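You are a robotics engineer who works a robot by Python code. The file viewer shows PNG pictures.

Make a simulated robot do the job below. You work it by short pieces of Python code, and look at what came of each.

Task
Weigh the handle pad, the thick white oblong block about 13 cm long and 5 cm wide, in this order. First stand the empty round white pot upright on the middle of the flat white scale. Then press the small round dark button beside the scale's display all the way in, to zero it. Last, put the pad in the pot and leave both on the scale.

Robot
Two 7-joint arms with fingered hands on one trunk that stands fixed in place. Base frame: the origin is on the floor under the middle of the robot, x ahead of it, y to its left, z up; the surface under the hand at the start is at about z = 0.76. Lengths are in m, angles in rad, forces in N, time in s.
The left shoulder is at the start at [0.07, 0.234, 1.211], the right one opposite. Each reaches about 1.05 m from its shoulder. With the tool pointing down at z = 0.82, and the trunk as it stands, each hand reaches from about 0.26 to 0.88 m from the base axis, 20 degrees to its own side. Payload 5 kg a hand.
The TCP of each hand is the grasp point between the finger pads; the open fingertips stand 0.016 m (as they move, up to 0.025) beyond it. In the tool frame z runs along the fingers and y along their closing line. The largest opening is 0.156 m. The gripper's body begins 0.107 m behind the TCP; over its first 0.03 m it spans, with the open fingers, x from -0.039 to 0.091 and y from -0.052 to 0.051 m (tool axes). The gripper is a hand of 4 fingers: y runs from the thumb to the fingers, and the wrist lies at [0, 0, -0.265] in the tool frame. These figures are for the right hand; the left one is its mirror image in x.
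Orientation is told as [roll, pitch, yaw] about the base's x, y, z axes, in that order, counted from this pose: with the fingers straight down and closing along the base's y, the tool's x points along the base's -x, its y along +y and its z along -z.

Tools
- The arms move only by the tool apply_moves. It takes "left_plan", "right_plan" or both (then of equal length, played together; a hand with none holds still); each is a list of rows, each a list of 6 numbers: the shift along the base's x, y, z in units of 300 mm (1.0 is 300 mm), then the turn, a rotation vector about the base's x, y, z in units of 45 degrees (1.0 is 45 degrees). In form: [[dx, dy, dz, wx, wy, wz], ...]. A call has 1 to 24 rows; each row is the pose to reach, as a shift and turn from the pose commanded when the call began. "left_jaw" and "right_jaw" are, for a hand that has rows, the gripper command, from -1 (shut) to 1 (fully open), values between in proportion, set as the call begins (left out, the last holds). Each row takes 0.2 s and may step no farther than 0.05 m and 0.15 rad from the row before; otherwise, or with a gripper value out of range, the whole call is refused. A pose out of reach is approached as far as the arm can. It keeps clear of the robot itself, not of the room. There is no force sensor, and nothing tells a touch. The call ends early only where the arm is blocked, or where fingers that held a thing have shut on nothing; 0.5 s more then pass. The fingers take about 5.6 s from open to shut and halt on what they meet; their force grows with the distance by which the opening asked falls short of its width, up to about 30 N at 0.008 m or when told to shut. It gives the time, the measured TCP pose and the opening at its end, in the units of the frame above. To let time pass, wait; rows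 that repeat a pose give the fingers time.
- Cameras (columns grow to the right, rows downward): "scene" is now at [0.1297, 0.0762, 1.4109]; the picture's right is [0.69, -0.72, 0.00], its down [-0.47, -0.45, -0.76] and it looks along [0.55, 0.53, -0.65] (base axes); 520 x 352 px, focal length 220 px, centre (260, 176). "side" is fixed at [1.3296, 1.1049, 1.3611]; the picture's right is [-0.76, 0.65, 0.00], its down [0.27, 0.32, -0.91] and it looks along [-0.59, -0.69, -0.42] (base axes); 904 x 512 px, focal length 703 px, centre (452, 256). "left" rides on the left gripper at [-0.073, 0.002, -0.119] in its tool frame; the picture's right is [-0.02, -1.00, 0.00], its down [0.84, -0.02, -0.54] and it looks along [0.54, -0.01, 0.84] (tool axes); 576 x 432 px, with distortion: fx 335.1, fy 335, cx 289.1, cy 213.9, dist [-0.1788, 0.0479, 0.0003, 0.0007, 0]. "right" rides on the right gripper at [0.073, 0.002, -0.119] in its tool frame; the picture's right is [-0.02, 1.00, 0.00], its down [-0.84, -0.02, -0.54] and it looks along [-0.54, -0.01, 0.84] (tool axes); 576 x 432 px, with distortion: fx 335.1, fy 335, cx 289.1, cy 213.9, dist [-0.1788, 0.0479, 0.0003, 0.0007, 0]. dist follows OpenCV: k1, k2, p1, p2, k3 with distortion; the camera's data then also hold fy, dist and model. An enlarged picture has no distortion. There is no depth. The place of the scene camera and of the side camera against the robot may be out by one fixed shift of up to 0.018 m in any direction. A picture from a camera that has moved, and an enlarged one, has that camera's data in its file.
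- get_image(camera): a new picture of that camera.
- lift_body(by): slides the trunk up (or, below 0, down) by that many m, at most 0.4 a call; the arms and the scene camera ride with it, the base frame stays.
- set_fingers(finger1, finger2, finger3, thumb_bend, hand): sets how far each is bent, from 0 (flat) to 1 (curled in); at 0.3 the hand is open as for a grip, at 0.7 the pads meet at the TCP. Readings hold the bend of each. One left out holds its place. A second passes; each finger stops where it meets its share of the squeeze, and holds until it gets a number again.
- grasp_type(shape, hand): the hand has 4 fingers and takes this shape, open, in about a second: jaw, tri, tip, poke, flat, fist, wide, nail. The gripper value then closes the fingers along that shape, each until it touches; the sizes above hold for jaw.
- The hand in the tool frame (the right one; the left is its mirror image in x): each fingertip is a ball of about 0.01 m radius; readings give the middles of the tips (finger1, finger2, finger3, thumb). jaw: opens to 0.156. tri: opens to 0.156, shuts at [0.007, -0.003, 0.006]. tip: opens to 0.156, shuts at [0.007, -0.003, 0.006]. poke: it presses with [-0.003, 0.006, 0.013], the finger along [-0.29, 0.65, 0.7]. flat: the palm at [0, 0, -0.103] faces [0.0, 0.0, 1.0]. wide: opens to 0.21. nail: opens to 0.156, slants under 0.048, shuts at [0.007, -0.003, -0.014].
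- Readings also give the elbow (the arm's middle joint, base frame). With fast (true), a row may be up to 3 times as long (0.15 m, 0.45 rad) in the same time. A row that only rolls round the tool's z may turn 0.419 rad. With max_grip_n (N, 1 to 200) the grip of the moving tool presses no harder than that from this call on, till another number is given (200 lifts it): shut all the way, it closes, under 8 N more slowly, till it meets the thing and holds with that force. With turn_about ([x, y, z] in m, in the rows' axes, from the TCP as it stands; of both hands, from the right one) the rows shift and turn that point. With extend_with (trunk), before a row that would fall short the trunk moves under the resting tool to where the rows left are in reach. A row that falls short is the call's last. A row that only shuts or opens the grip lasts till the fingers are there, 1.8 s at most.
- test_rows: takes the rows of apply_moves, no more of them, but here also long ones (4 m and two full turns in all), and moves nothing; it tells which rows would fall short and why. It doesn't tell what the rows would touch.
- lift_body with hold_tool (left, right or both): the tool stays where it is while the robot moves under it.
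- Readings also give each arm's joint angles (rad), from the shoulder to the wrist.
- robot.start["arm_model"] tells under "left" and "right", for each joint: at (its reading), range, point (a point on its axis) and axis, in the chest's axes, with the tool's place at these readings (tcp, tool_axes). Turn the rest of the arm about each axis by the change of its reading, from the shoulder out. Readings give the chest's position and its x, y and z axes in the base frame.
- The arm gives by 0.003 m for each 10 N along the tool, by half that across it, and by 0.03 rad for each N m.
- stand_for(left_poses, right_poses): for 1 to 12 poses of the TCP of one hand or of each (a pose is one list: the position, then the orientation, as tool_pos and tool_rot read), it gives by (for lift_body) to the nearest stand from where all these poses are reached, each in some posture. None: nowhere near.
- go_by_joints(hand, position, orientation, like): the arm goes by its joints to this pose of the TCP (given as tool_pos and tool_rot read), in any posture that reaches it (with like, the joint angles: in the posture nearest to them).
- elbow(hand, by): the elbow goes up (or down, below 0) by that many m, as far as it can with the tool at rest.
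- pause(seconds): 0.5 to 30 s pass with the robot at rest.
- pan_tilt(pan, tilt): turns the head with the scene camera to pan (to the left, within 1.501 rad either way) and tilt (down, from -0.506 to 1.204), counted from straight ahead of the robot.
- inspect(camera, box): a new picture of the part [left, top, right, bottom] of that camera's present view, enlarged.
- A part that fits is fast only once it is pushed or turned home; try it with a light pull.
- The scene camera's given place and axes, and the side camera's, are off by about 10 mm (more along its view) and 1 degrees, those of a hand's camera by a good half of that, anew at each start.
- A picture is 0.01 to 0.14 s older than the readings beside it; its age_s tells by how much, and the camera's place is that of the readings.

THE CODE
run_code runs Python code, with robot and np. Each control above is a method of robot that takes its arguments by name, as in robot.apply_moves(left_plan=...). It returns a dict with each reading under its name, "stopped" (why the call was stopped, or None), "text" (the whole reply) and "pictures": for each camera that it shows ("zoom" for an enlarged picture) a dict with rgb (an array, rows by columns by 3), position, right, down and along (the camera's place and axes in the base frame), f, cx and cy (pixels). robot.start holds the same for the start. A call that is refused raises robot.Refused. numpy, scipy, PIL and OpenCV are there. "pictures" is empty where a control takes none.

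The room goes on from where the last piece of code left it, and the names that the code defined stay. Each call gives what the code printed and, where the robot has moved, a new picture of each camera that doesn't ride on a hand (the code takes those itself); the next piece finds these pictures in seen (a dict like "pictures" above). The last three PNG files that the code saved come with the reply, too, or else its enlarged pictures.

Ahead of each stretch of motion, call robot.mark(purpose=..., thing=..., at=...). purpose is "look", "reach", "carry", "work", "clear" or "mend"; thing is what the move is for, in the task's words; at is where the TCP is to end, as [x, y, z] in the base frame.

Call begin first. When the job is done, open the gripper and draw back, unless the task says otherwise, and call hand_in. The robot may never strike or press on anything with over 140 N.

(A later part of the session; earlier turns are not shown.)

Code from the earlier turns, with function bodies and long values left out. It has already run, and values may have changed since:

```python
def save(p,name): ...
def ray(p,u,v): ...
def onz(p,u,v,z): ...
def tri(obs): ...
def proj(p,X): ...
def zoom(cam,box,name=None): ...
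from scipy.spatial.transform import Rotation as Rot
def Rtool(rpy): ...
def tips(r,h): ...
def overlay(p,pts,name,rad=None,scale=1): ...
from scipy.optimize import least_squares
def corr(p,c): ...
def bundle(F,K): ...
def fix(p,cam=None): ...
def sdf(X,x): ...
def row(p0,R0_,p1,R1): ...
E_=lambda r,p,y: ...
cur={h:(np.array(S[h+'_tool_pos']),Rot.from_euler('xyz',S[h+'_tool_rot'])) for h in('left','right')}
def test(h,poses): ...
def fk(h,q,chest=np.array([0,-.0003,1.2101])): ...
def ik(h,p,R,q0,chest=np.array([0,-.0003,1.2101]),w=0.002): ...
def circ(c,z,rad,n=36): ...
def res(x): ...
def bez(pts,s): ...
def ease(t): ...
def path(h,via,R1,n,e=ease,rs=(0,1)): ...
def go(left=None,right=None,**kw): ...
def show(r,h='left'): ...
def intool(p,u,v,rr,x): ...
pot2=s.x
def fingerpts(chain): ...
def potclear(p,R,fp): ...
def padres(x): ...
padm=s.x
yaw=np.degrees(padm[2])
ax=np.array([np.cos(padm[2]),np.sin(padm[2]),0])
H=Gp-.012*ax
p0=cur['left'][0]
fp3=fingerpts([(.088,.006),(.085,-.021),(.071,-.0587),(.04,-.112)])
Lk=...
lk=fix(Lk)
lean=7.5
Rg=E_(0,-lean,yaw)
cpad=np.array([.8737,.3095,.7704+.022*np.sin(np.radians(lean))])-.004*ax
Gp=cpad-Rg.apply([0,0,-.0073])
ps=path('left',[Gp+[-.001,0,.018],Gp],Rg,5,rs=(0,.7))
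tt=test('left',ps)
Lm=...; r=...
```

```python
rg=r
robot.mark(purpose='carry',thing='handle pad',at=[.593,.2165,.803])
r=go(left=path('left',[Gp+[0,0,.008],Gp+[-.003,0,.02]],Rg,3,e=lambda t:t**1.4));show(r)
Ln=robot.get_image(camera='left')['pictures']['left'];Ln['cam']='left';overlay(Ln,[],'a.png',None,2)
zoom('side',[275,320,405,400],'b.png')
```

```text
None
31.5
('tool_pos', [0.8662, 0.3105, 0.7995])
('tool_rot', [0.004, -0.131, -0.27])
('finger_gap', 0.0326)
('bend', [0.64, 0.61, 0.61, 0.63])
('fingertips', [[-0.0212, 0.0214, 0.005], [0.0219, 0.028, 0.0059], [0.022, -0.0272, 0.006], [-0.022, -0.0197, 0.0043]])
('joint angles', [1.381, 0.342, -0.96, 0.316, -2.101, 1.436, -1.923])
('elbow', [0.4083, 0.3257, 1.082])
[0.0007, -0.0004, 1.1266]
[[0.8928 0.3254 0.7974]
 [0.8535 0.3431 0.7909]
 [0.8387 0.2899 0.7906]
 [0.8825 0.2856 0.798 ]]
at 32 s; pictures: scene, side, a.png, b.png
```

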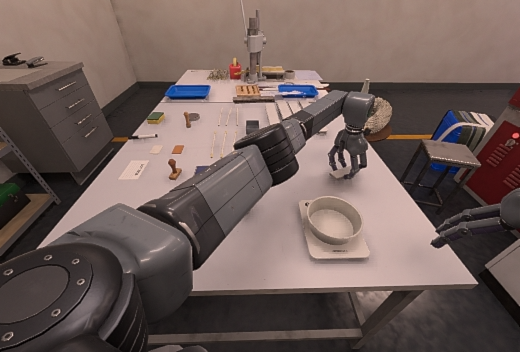

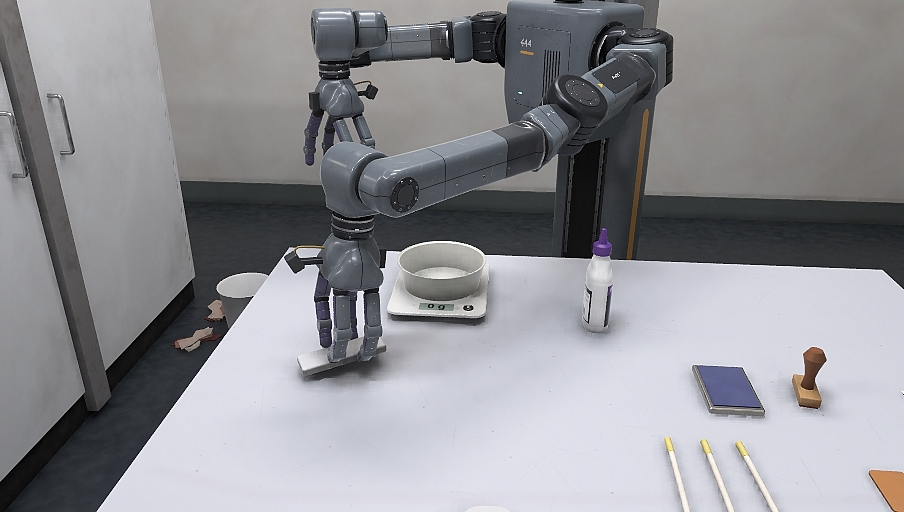

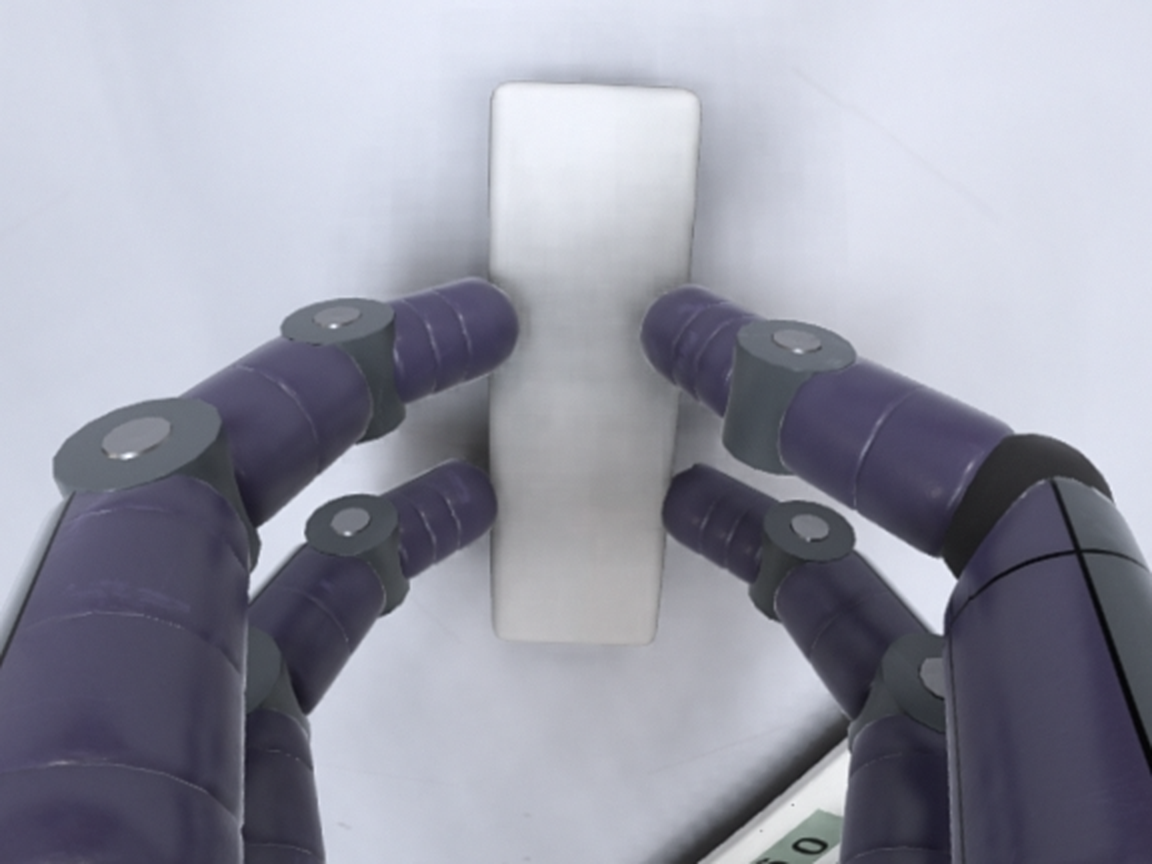

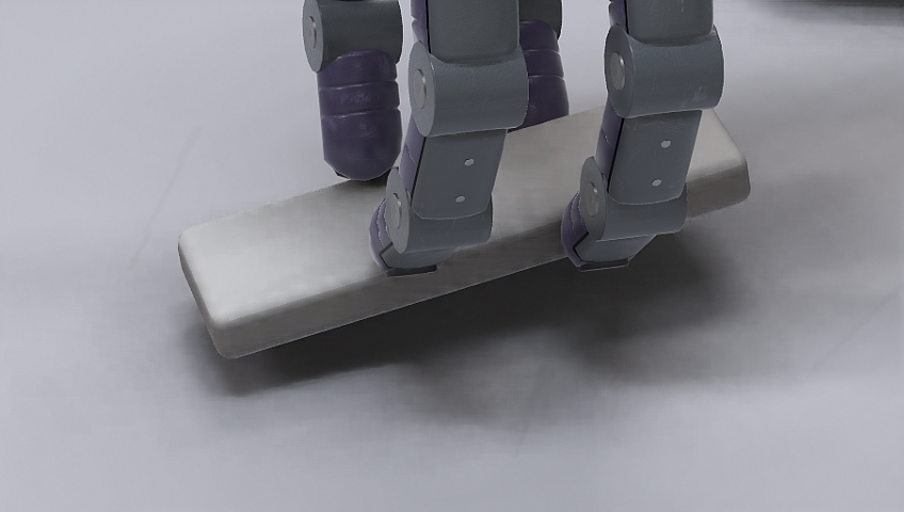

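```python
p0=cur['left'][0]
robot.mark(purpose='carry',thing='handle pad',at=[.593,.2165,.803])
r=go(left=path('left',[p0+[-.045,-.003,.008]],Rg,5));show(r)
Lo=robot.get_image(camera='left')['pictures']['left'];Lo['cam']='left';overlay(Lo,[],'a.png',None,2)
Zo=zoom('side',[295,310,425,390],'b.png');Zo['cam']='side'
```

```text
None
33.1
('tool_pos', [0.821, 0.3088, 0.8063])
('tool_rot', [0.0, -0.129, -0.268])
('finger_gap', 0.0326)
('bend', [0.64, 0.61, 0.61, 0.63])
('fingertips', [[-0.0212, 0.0214, 0.005], [0.0219, 0.028, 0.0059], [0.022, -0.0272, 0.006], [-0.022, -0.0197, 0.0043]])
('joint angles', [1.253, 0.562, -0.967, 0.764, -2.044, 1.531, -1.742])
('elbow', [0.3705, 0.3993, 1.0468])
[0.0007, -0.0001, 1.1266]
[[0.8476 0.3237 0.8041]
 [0.8082 0.3414 0.7976]
 [0.7935 0.2881 0.7975]
 [0.8374 0.2839 0.8049]]
at 33 s; pictures: scene, side, a.png, b.png
```

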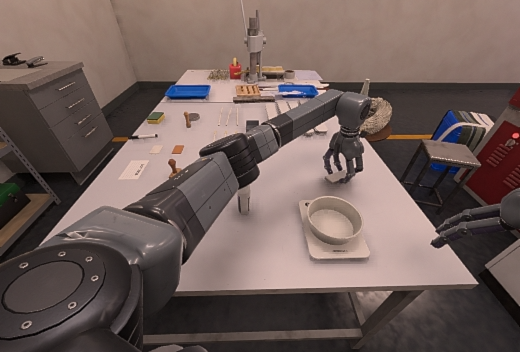

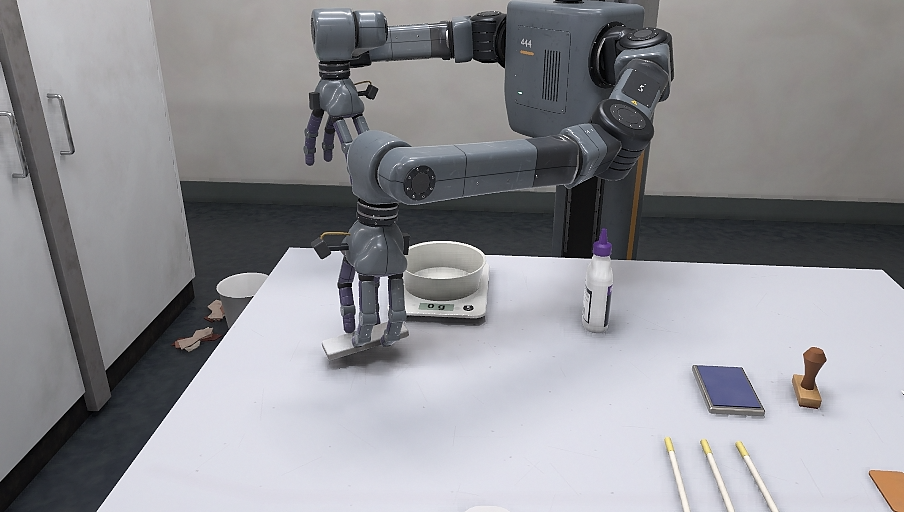

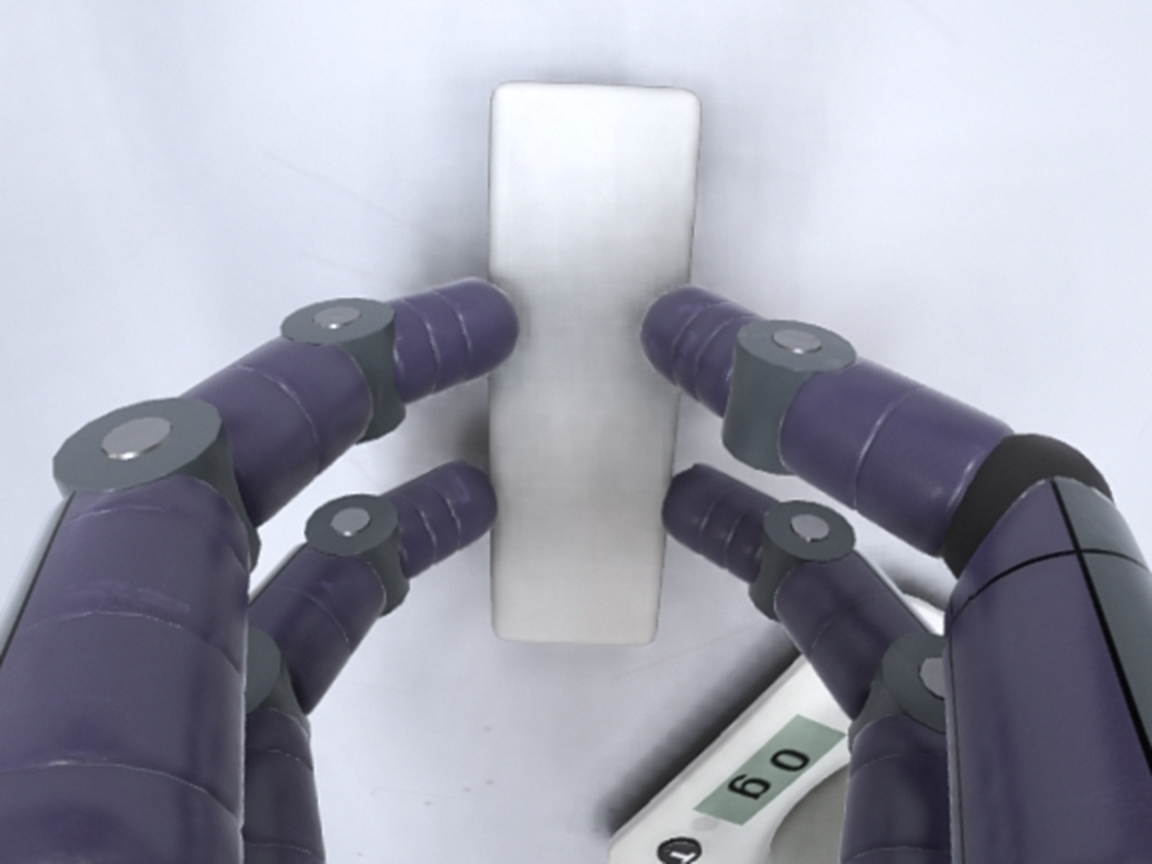

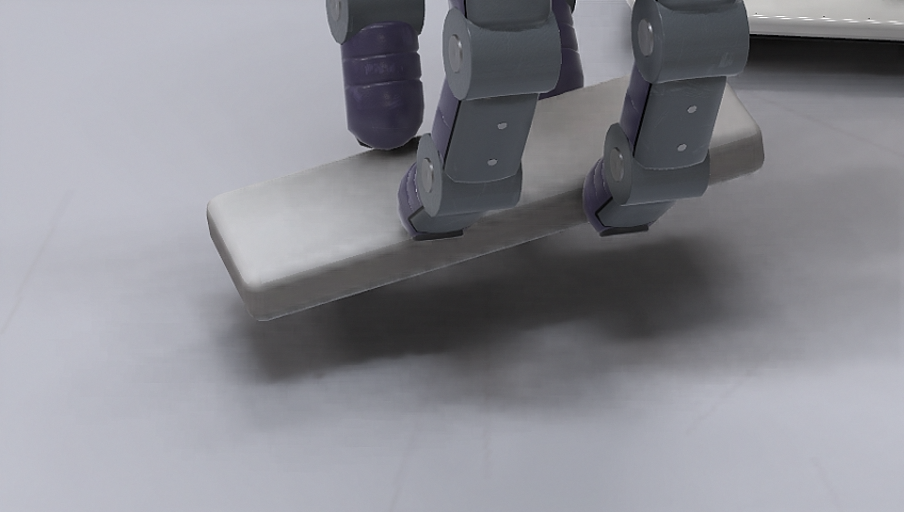

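```python
lo,zo=fix(Lo),fix(Zo)
silh=[(lo,u/2,v/2) for u,v in [(520,82),(670,86),(490,120),(490,250),(700,120),(692,250),(491,420),(676,420),(492,600),(659,600),(520,641),(630,644)]]+[(zo,u,v) for u,v in [(230,191),(340,158),(600,85),(210,232),(240,291),(280,317),(500,250),(740,177),(764,145),(745,106)]]
RH=[ray(*o) for o in silh]
Rh=Rot.from_euler('xyz',r['left_tool_rot']);ph=np.array(r['left_tool_pos'])
def boxres(x,RH,dims=np.array([.1295,.0405,.0136]),rad=.0032):
    R=Rot.from_euler('xyz',x[3:6]).as_matrix();out=[]
    for o,d in RH:
        t0=(x[:3]-o)@d;T=np.linspace(t0-.09,t0+.09,1801)
        q=np.abs((o+T[:,None]*d-x[:3])@R)-(dims/2-rad)
        out.append((np.linalg.norm(np.maximum(q,0),axis=-1)+np.minimum(q.max(-1),0)-rad).min()*1000)
    return np.array(out)
s=least_squares(boxres,[.824,.307,.79,0,.1,-.29],args=(RH,),x_scale=[.01]*3+[.1]*3);print(s.x,np.degrees(s.x[3:]),np.abs(s.fun).max())
Rpad=Rot.from_euler('xyz',s.x[3:]);rel_p=Rh.inv().apply(s.x[:3]-ph);rel_R=Rh.inv()*Rpad;print(rel_p,rel_R.as_euler('xyz',degrees=True))
print(intool(Lo,350/2,522/2,r,.011),intool(Lo,809/2,527/2,r,.011),intool(Lo,940/2,679/2,r,.010),intool(Lm,117/2,440/2,rg,-.034))
fpg=fingerpts([(.028,.006),(.046,-.0145),(.059,-.053),(.04,-.112)])
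fpo=fingerpts([(.034,.0065),(.051,-.015),(.062,-.054),(.04,-.112)])
for ln in (7.5,9,10.5,12,13.5):
    R=E_(0,-ln,-20);tilt=(R*rel_R).as_euler('xyz')[1]
    c=np.array([.5975,.2153,.779+.001+.0068+.063*abs(np.sin(tilt))]);p=c-R.apply(rel_p)
    print(ln,np.degrees(tilt),p,potclear(p,R,fpg),potclear(p,R,fpo))
```

```text
[ 0.8249  0.3073  0.7907 -0.0248  0.0819 -0.2842] [ -1.4231   4.6944 -16.2815] 0.6571734461500058
[ 0.0021 -0.0004 -0.016 ] [-1.5449 12.0846 -0.944 ]
[ 0.011   0.0465 -0.013 ] [ 0.011  -0.0463 -0.0125] [ 0.01   -0.0576 -0.0514] [-0.034   0.0576 -0.0496]
7.5 4.585570172295377 [0.5938 0.2171 0.8075] 0.008841797833397546 0.005336304093799768
9 3.0857657325738352 [0.5934 0.2172 0.8057] 0.007550989656802344 0.004159141566366209
10.5 1.585960741539449 [0.593  0.2174 0.8039] 0.006097490212228969 0.0029120543490233908
12 0.08615546795837598 [0.5926 0.2175 0.8022] 0.0047000430325830275 0.0015571269546530656
13.5 -1.4136498209560495 [0.5922 0.2176 0.8035] 0.004313994375419294 0.0012767101522518157
at 33 s; pictures: none, as the robot has not moved
```

```python
Rq=E_(0.7,-11,yaw);tilt=(Rq*rel_R).as_euler('xyz')[1]
cq=np.array([.5975,.2153,.779+.001+.0068+.063*abs(np.sin(tilt))]);Q=cq-Rq.apply(rel_p);print(Q)
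p0=cur['left'][0]
ps=path('left',[p0+[-.03,-.008,.085],Q+[.02,.008,.095],Q+[0,0,.05]],Rq,18,e=lambda t:.25*t+.75*(3*t*t-2*t**3))
print(np.array([np.r_[np.linalg.norm(p[:2]-Q[:2]),p[2]-.028] for p,R in ps]).T)
tt=test('left',ps+[(Q,Rq)]);print(tt)
if tt.startswith('every'):
    robot.mark(purpose='carry',thing='handle pad',at=Q.tolist())
    r=go(left=ps);show(r)
    Lp=robot.get_image(camera='left')['pictures']['left'];Lp['cam']='left';overlay(fix(Lp),circ(pot2,pot2[2],.0762)+circ(pot2,.779,.0662),'a.png',None,2)
    Zp=zoom('side',[365,205,525,330],'b.png');Zp['cam']='side'
```

```text
[0.5927 0.2169 0.8034]
[[0.2436 0.2394 0.2324 0.222  0.2077 0.1896 0.1682 0.1444 0.1194 0.0945
  0.0712 0.0506 0.0334 0.0202 0.0108 0.0049 0.0015 0.    ]
 [0.7857 0.7935 0.8031 0.8135 0.8239 0.8334 0.8415 0.8477 0.8517 0.8534
  0.853  0.8507 0.8469 0.8422 0.8371 0.8322 0.8281 0.8254]]
every row is in reach
left fingertips at the last pose, as now bent (base frame): [[0.621, 0.232, 0.802], [0.581, 0.249, 0.793], [0.566, 0.196, 0.792], [0.609, 0.192, 0.802]]
None
37.1
('tool_pos', [0.5927, 0.2173, 0.8509])
('tool_rot', [0.007, -0.193, -0.266])
('finger_gap', 0.0316)
('bend', [0.64, 0.61, 0.61, 0.63])
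('fingertips', [[-0.0212, 0.0214, 0.005], [0.0219, 0.028, 0.0059], [0.0217, -0.0279, 0.0059], [-0.0225, -0.0193, 0.0047]])
('joint angles', [1.004, 1.044, -0.923, 1.861, -1.883, 1.611, -1.147])
('elbow', [0.2505, 0.5239, 1.0343])
[0.0007, -0.0001, 1.1266]
[[0.6193 0.2323 0.8502]
 [0.5804 0.2497 0.8411]
 [0.566  0.1957 0.8408]
 [0.6098 0.1927 0.8505]]
at 37 s; pictures: scene, side, a.png, b.png
```

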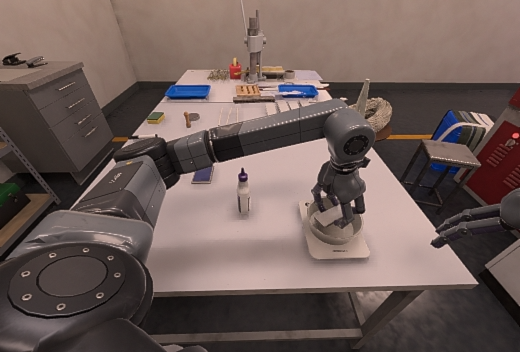

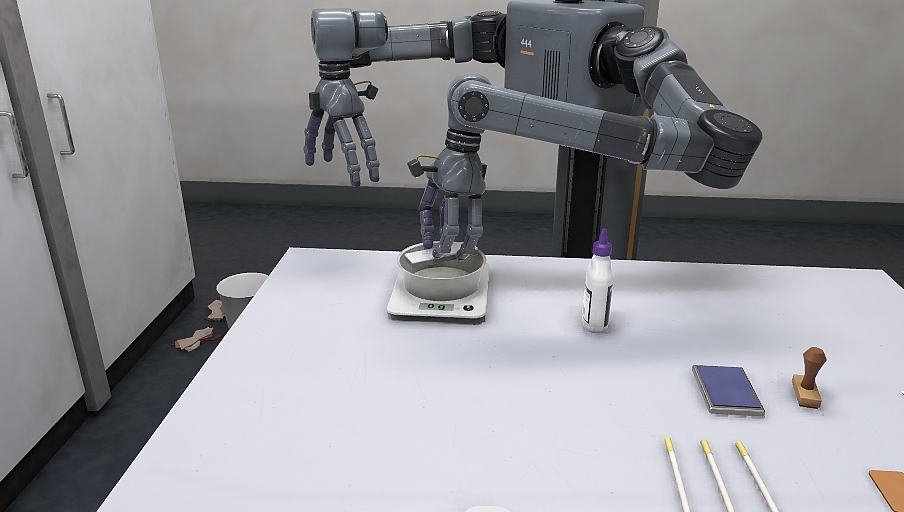

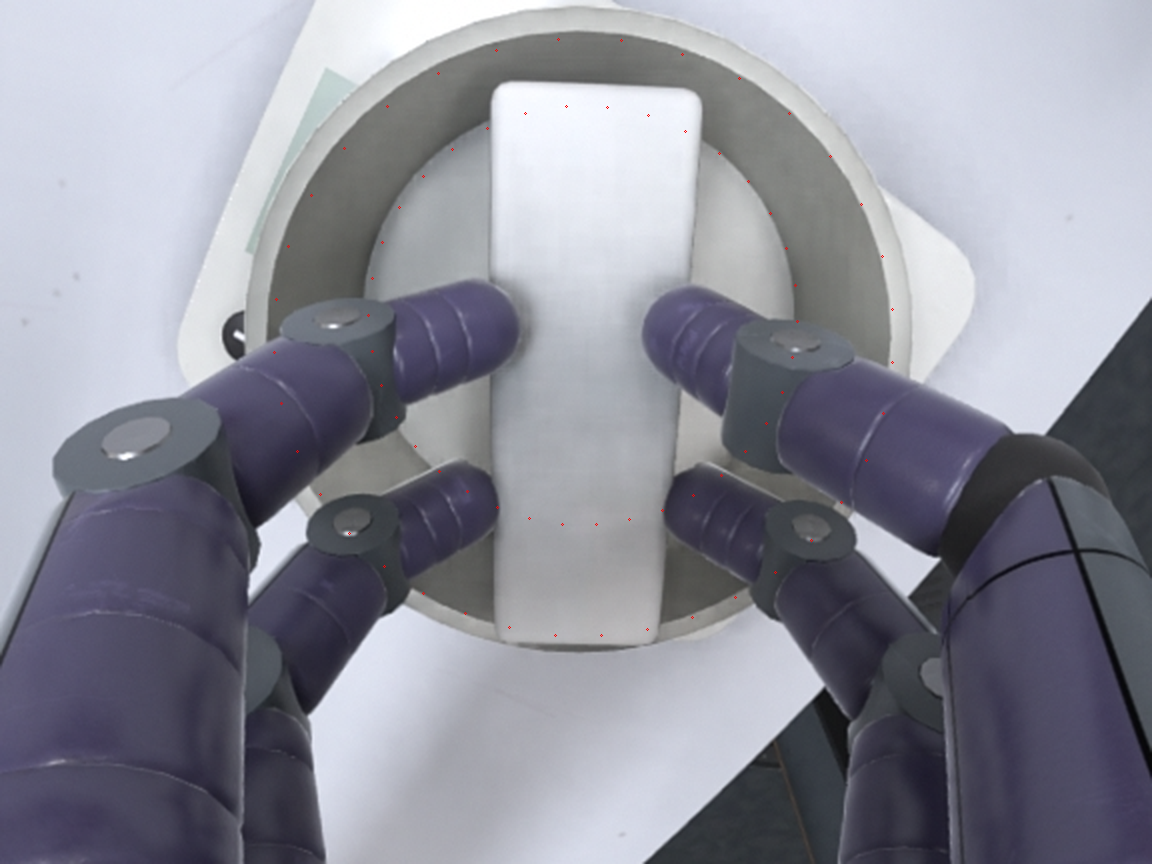

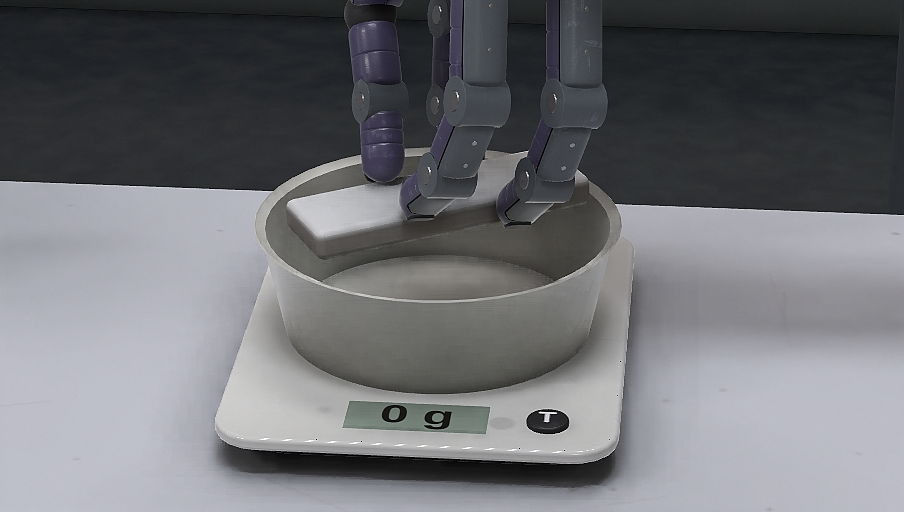

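```python
lp=fix(Lp)
obs=[((lp,u/2,v/2),rad) for u,v,rad in [(580,31,.0762),(271,290,.0762),(893,330,.0762),(580,652,.081),(580,7,.0812),(246,310,.0812),(912,330,.0812)]]
s=least_squares(lambda x:[np.linalg.norm(onz(*o,.8255)[:2]-x)-rad for o,rad in obs],pot2[:2]);print(s.x,s.fun)
Rh=Rot.from_euler('xyz',r['left_tool_rot']);ph=np.array(r['left_tool_pos']);cnow=ph+Rh.apply(rel_p);print(cnow)
d=np.r_[s.x,cq[2]+.0005]-cnow;print(d)
p0=cur['left'][0]
robot.mark(purpose='carry',thing='handle pad',at=(ph+d).tolist())
r=go(left=path('left',[p0+[d[0],d[1],d[2]*.6],p0+d],Rq,6));show(r)
Lq=robot.get_image(camera='left')['pictures']['left'];Lq['cam']='left';overlay(Lq,[],'a.png',None,2)
zoom('side',[365,205,525,330],'b.png')
zoom('scene',[285,180,385,265],'c.png')
```

```text
[0.5983 0.2164] [0.0007 0.0004 0.0009 0.0019 0.0006 0.0013 0.0008]
[0.5975 0.2157 0.8355]
[ 0.0008  0.0007 -0.047 ]
!! off t: 38.6
left_tool_pos: [0.5922, 0.2151, 0.823]
left_tool_rot: [0.01, -0.212, -0.27]
left_finger_gap: 0.034
left_shape: wide
left_bend: [0.64, 0.61, 0.61, 0.63]
left_fingertips: [[-0.0214, 0.0239, 0.0042], [0.0222, 0.0277, 0.0047], [0.0223, -0.0266, 0.0052], [-0.023, -0.0185, 0.0042]]
left_joint angles: [0.956, 1.054, -0.942, 1.862, -1.92, 1.536, -1.15]
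left_elbow: [0.2399, 0.5282, 1.0276]
right_tool_pos: [0.6092, -0.0914, 0.9328]
right_tool_rot: [0.0, -0.003, 0.0]
right_finger_gap: 0.1558
right_shape: jaw
right_bend: [0.3, 0.3, 0.3, 0.3]
right_fingertips: [[0.0222, 0.0875, 0.006], [-0.0217, 0.0875, 0.0061], [-0.0209, -0.0866, 0.0051], [0.0217, -0.0868, 0.006]]
right_joint angles: [1.475, 0.695, -1.311, 1.883, 1.56, -1.782, -0.391]
right_elbow: [0.3616, -0.4336, 1.1076]
left joints allow a turn about the tool's z of: [1.745, -4.538]
trunk travel left (down, up): [-0.511, 0.429]
chest position: [-0.0024, -0.0004, 1.1258]
chest axes: [[1.0, 0.0002, 0.0027], [-0.0002, 1.0, 0.0008], [-0.0027, -0.0008, 1.0]]
head pan, tilt: [0.763, 0.705]
None
38.6
('tool_pos', [0.5922, 0.2151, 0.823])
('tool_rot', [0.01, -0.212, -0.27])
('finger_gap', 0.034)
('bend', [0.64, 0.61, 0.61, 0.63])
('fingertips', [[-0.0214, 0.0239, 0.0042], [0.0222, 0.0277, 0.0047], [0.0223, -0.0266, 0.0052], [-0.023, -0.0185, 0.0042]])
('joint angles', [0.956, 1.054, -0.942, 1.862, -1.92, 1.536, -1.15])
('elbow', [0.2399, 0.5282, 1.0276])
[-0.0024, -0.0004, 1.1258]
[[0.6196 0.2324 0.8236]
 [0.5796 0.2474 0.814 ]
 [0.5652 0.195  0.813 ]
 [0.6098 0.1911 0.8236]]
at 39 s; pictures: scene, side, a.png, b.png, c.png
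```

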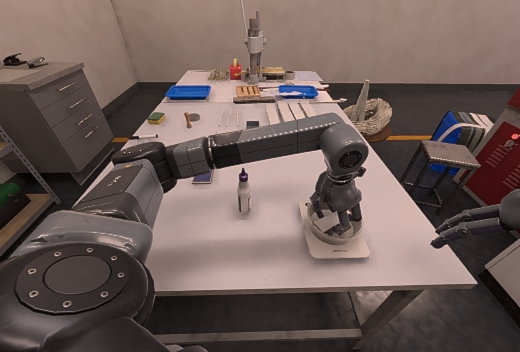

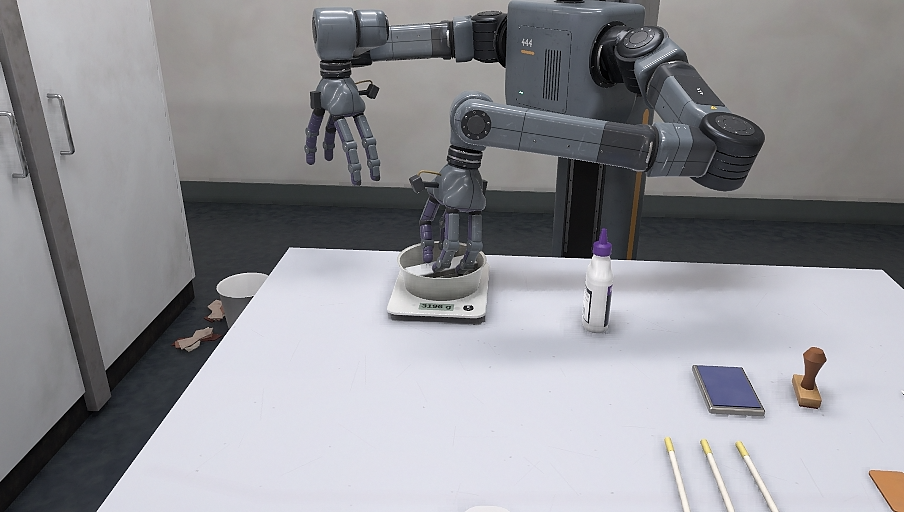

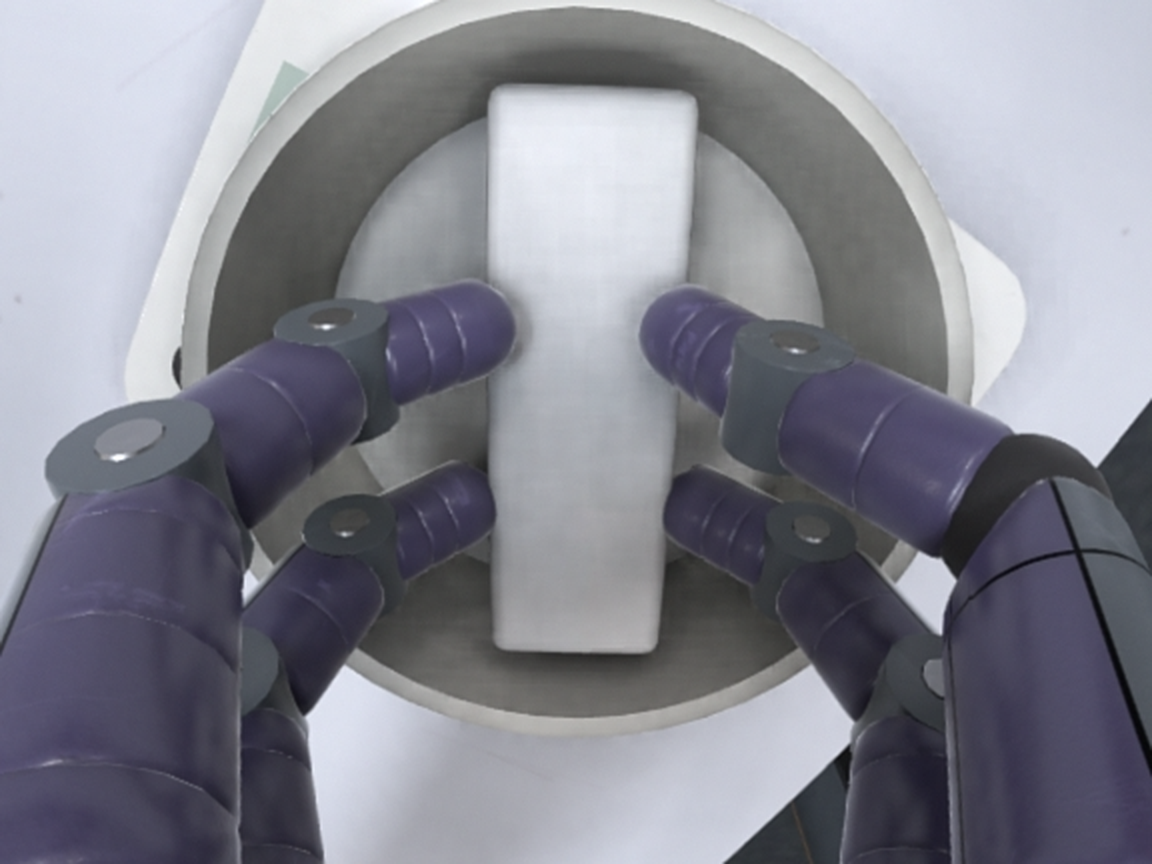

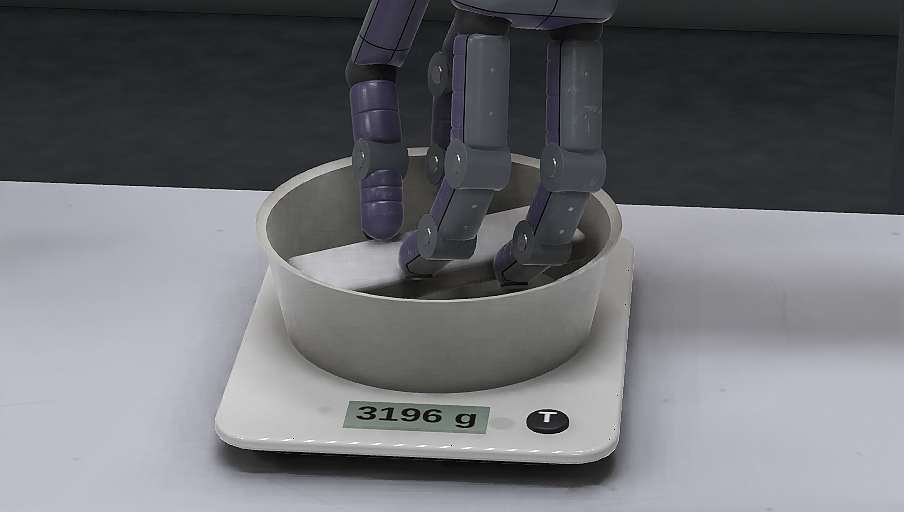

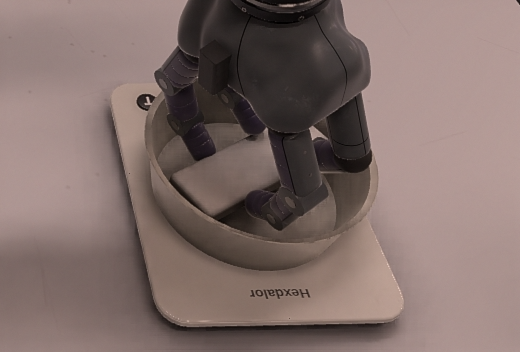

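```python
print(robot.test_rows(left_plan=[[0,0,0,0,0,0]])['text'])
cur['left']=(p0+d,Rq)
p1=cur['left'][0]+[-.0005,-.001,.017]
robot.mark(purpose='clear',thing='handle pad',at=p1.tolist())
r=go(left=path('left',[p1],Rq,2));show(r)
zoom('side',[365,205,525,330],'a.png')
if abs(r['left_tool_pos'][2]-.8235)<.004:
    r=go(left=[cur['left']],left_jaw=-0.47);show(r)
Lr=robot.get_image(camera='left')['pictures']['left'];Lr['cam']='left';overlay(Lr,[],'b.png',None,2)
zoom('side',[365,205,525,330],'c.png')
```

```text
every row is in reach
left fingertips at the last pose, as now bent (base frame): [[0.621, 0.234, 0.806], [0.581, 0.25, 0.797], [0.567, 0.197, 0.796], [0.61, 0.193, 0.805]]
None
39.3
('tool_pos', [0.5938, 0.2162, 0.8245])
('tool_rot', [0.008, -0.195, -0.266])
('finger_gap', 0.0334)
('bend', [0.64, 0.61, 0.61, 0.63])
('fingertips', [[-0.0226, 0.0228, 0.0051], [0.0219, 0.0278, 0.0059], [0.0222, -0.0288, 0.0053], [-0.0216, -0.0205, 0.0038]])
('joint angles', [0.967, 1.047, -0.942, 1.859, -1.915, 1.559, -1.148])
('elbow', [0.2445, 0.5222, 1.0311])
[-0.0007, -0.0001, 1.1266]
[[0.6221 0.2322 0.8241]
 [0.5815 0.2484 0.8147]
 [0.5663 0.1939 0.8148]
 [0.6096 0.1907 0.8248]]
None
40.8
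('tool_pos', [0.5935, 0.2162, 0.8231])
('tool_rot', [0.009, -0.192, -0.269])
('finger_gap', 0.0563)
('bend', [0.56, 0.56, 0.56, 0.55])
('fingertips', [[-0.0217, 0.0376, 0.0054], [0.0221, 0.0371, 0.0062], [0.0218, -0.0383, 0.0054], [-0.0213, -0.0378, 0.0054]])
('joint angles', [0.967, 1.044, -0.946, 1.857, -1.918, 1.56, -1.147])
('elbow', [0.2455, 0.5217, 1.0297])
[-0.0007, -0.0001, 1.127]
[[0.625  0.2466 0.8223]
 [0.5835 0.2575 0.8131]
 [0.5638 0.1847 0.8133]
 [0.6047 0.174  0.8215]]
at 41 s; pictures: scene, side, a.png, b.png, c.png
```

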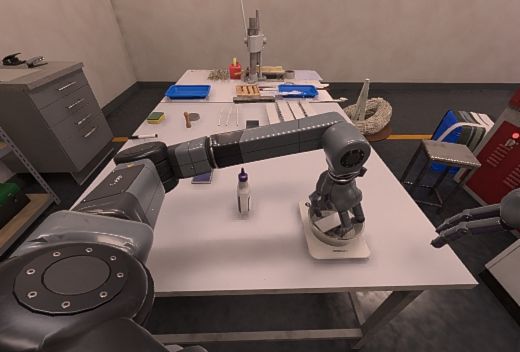

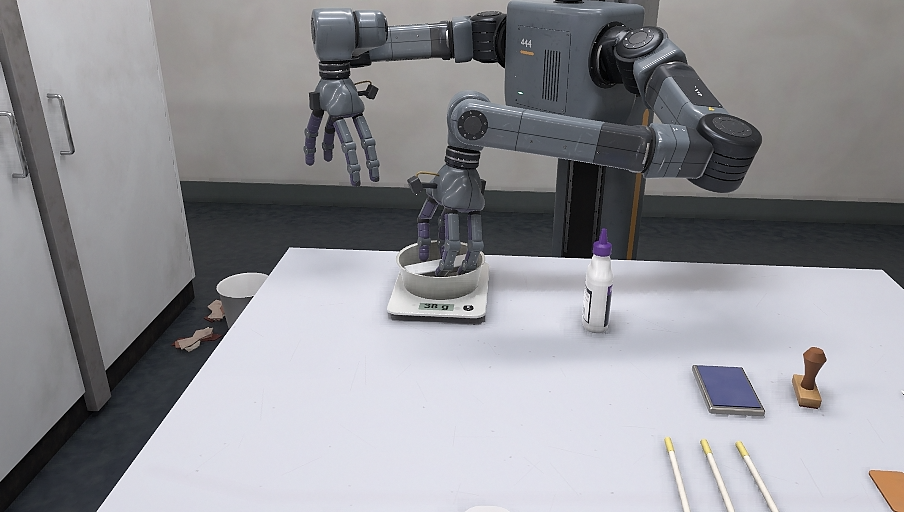

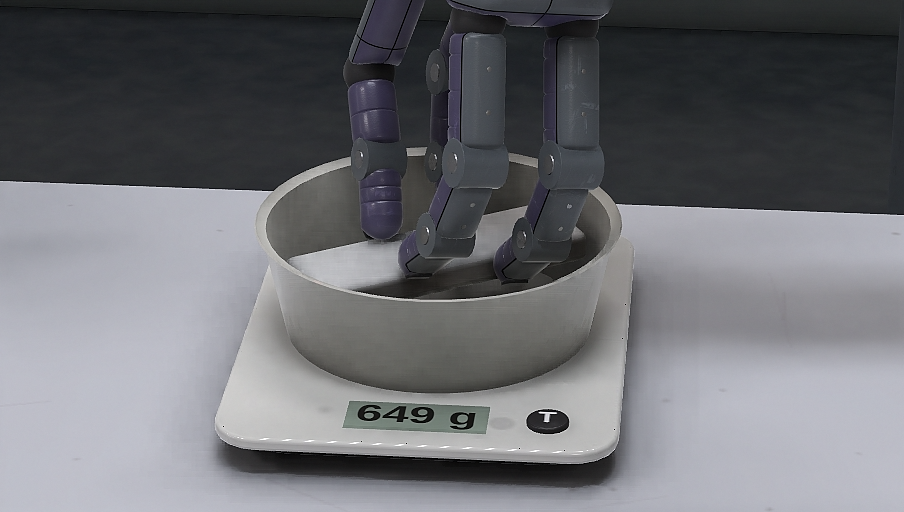

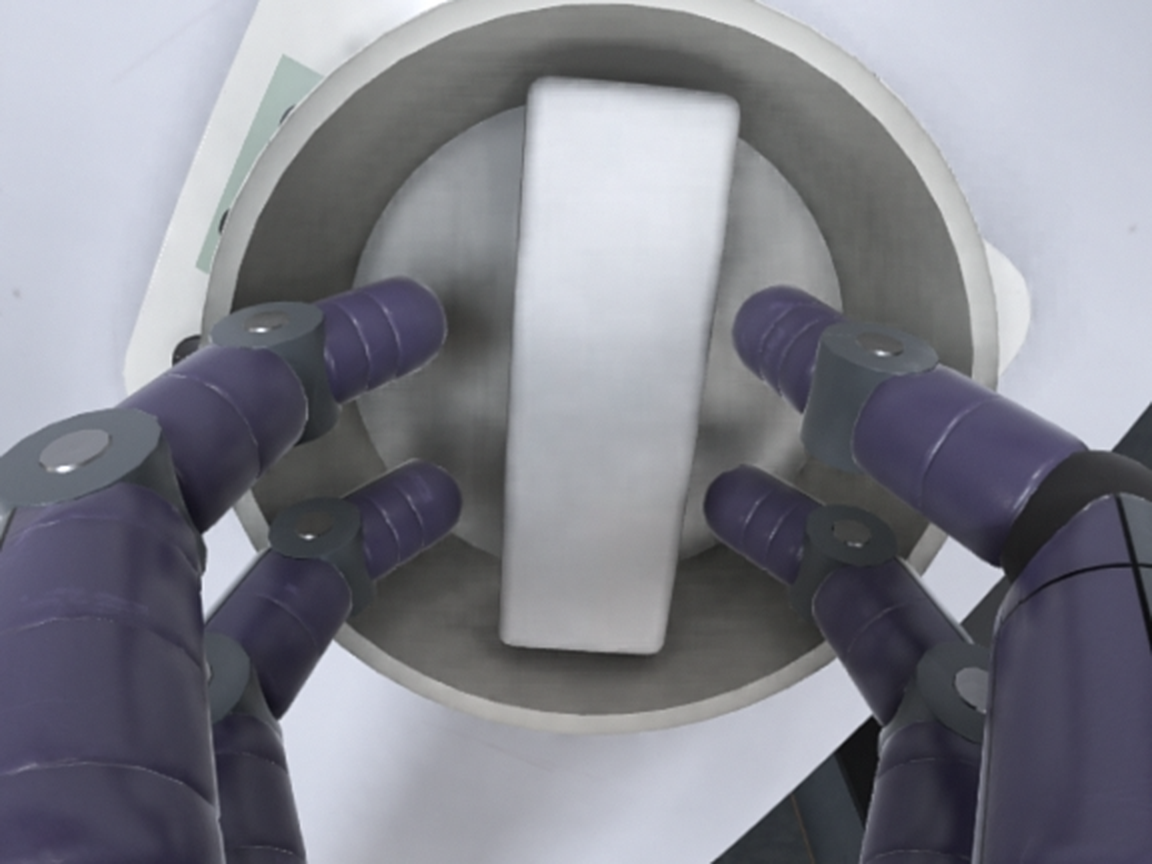

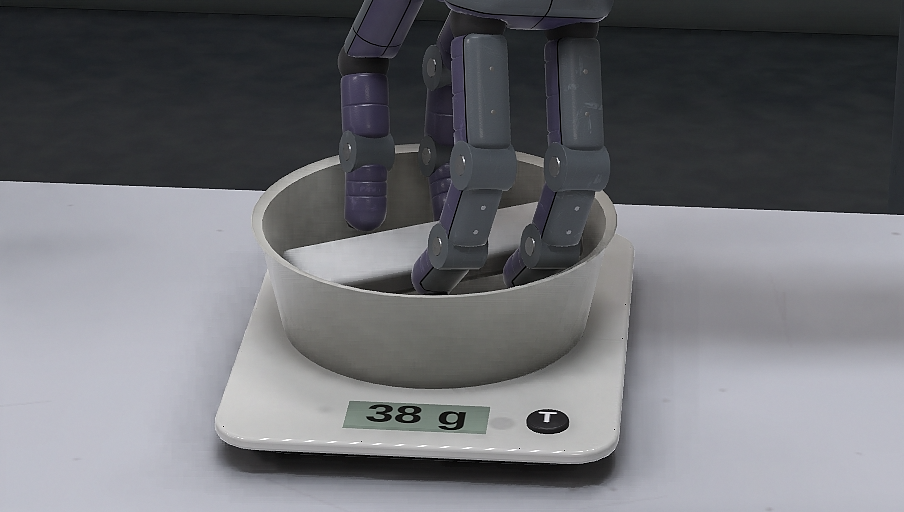

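```python
p0=cur['left'][0];end=np.array([.575,.215,.965])
print(test('left',[(p0+[0,-.002,.04],Rq),(end,Rq)]))
robot.mark(purpose='clear',thing='handle pad',at=end.tolist())
r=go(left=[(p0+[0,-.001,.014],Rq),(p0+[0,-.002,.038],Rq)])
r=go(left=path('left',[end],Rq,8),left_jaw=0.5);show(r)
Zf=zoom('side',[365,205,525,330],'a.png');Zf['cam']='side'
Zg=zoom('scene',[285,180,385,265],'b.png');Zg['cam']='scene'
Lf=robot.get_image(camera='left')['pictures']['left'];Lf['cam']='left';overlay(Lf,[],'c.png',None,2)
```

```text
every row is in reach
left fingertips at the last pose, as now bent (base frame): [[0.607, 0.245, 0.963], [0.565, 0.256, 0.954], [0.546, 0.184, 0.954], [0.587, 0.172, 0.962]]
None
43.6
('tool_pos', [0.5751, 0.2147, 0.9653])
('tool_rot', [0.009, -0.193, -0.269])
('finger_gap', 0.1556)
('bend', [0.3, 0.29, 0.29, 0.29])
('fingertips', [[-0.0213, 0.0876, 0.0054], [0.0218, 0.0892, 0.0061], [0.0223, -0.0888, 0.0054], [-0.0224, -0.0877, 0.0057]])
('joint angles', [1.155, 1.021, -0.841, 1.881, -1.775, 1.815, -1.112])
('elbow', [0.2657, 0.5202, 1.0659])
[-0.0008, -0.0002, 1.1271]
[[0.6194 0.2934 0.9649]
 [0.5792 0.3062 0.9559]
 [0.5316 0.1346 0.9549]
 [0.5742 0.124  0.9632]]
at 44 s; pictures: scene, side, a.png, b.png, c.png
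```

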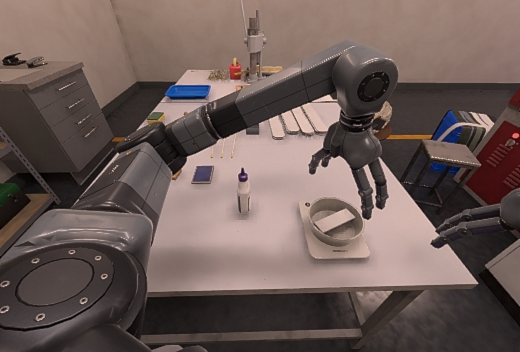

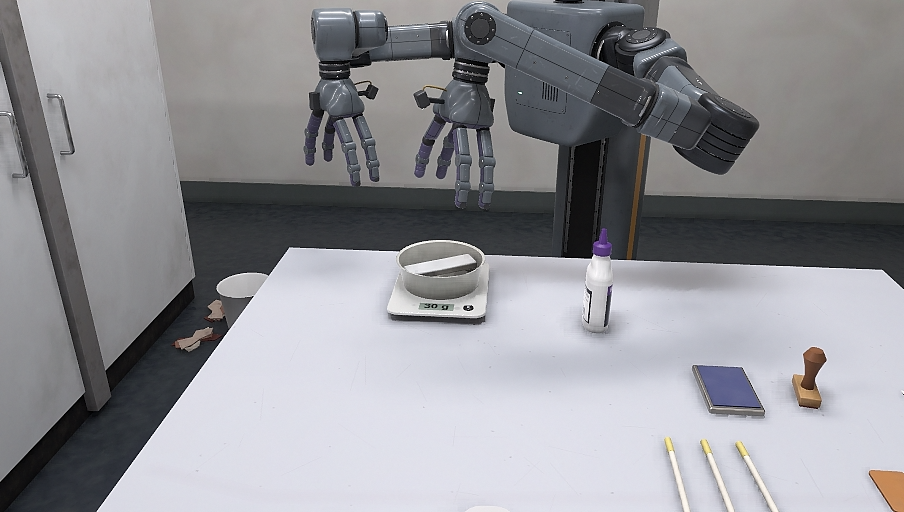

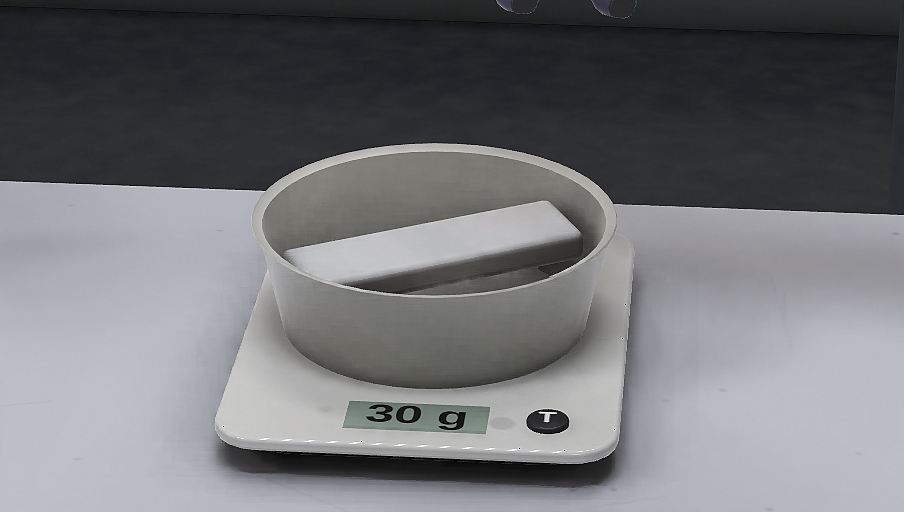

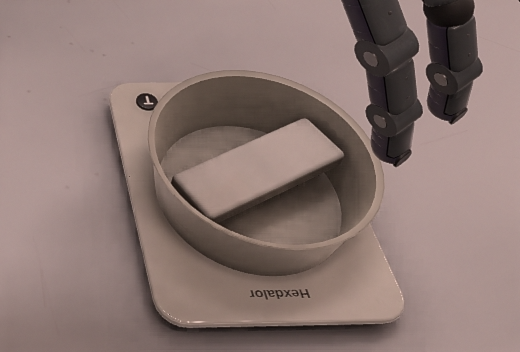

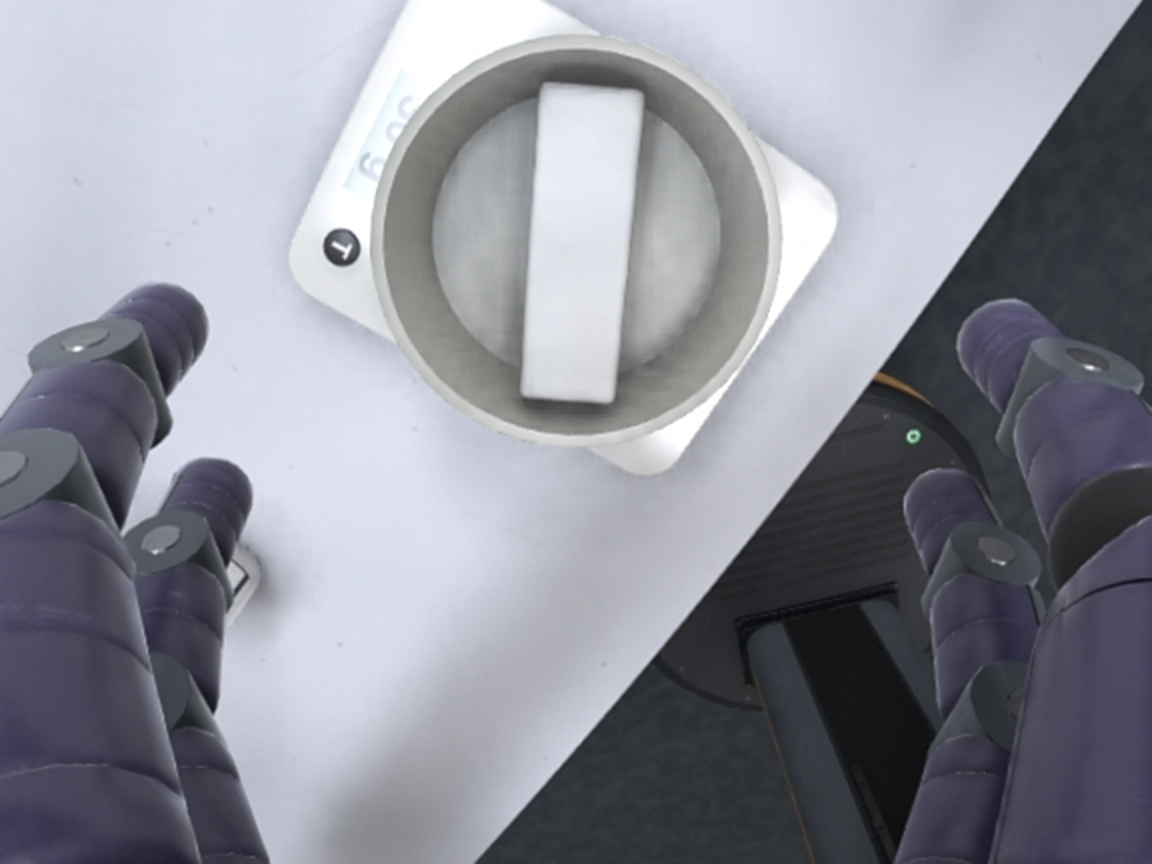

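```python
lf,zf=fix(Lf),fix(Zf)
rimi=[(lf,u/2,v/2) for u,v in [(384,240),(769,240),(578,48),(578,436)]]+[(zf,u,v) for u,v in [(262,220),(606,220),(432,151),(435,293)]]
s=least_squares(lambda x:[np.linalg.norm(onz(*o,x[2])[:2]-x[:2])-x[3] for o in rimi],pot2);print(s.x,np.linalg.norm(s.x[:2]-[.600,.2197]))
print(tri([(zf,547,200),(lf,613/2,403/2)]),tri([(zf,284,251),(lf,644/2,90/2)]))
zoom('side',[365,205,525,330],'a.png')
```

```text
[0.5962 0.213  0.8274 0.0755] 0.0076654041144213
(array([0.5298, 0.2135, 0.8173]), [0.0001, 0.0001]) (array([0.65  , 0.1727, 0.813 ]), [0.0005, 0.0005])
at 44 s; pictures: a.png
```

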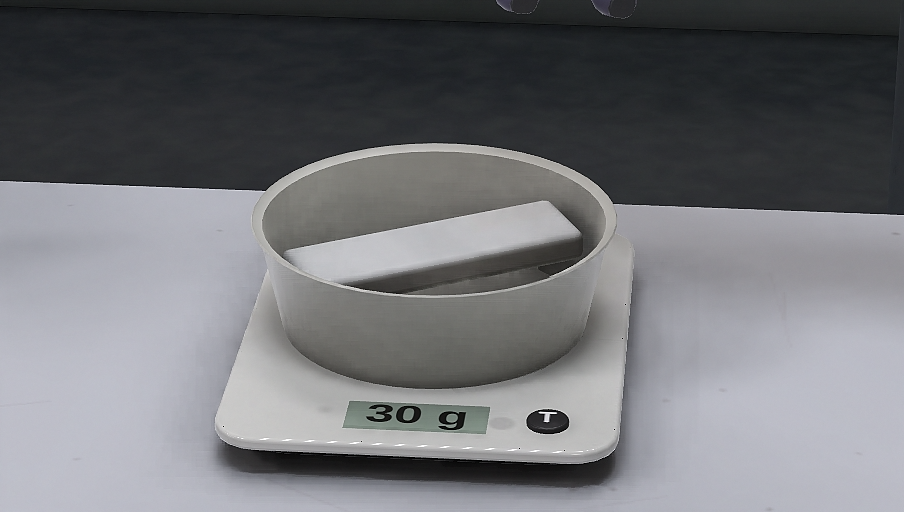

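Request:
hand_in()

```text
Handed in.
```

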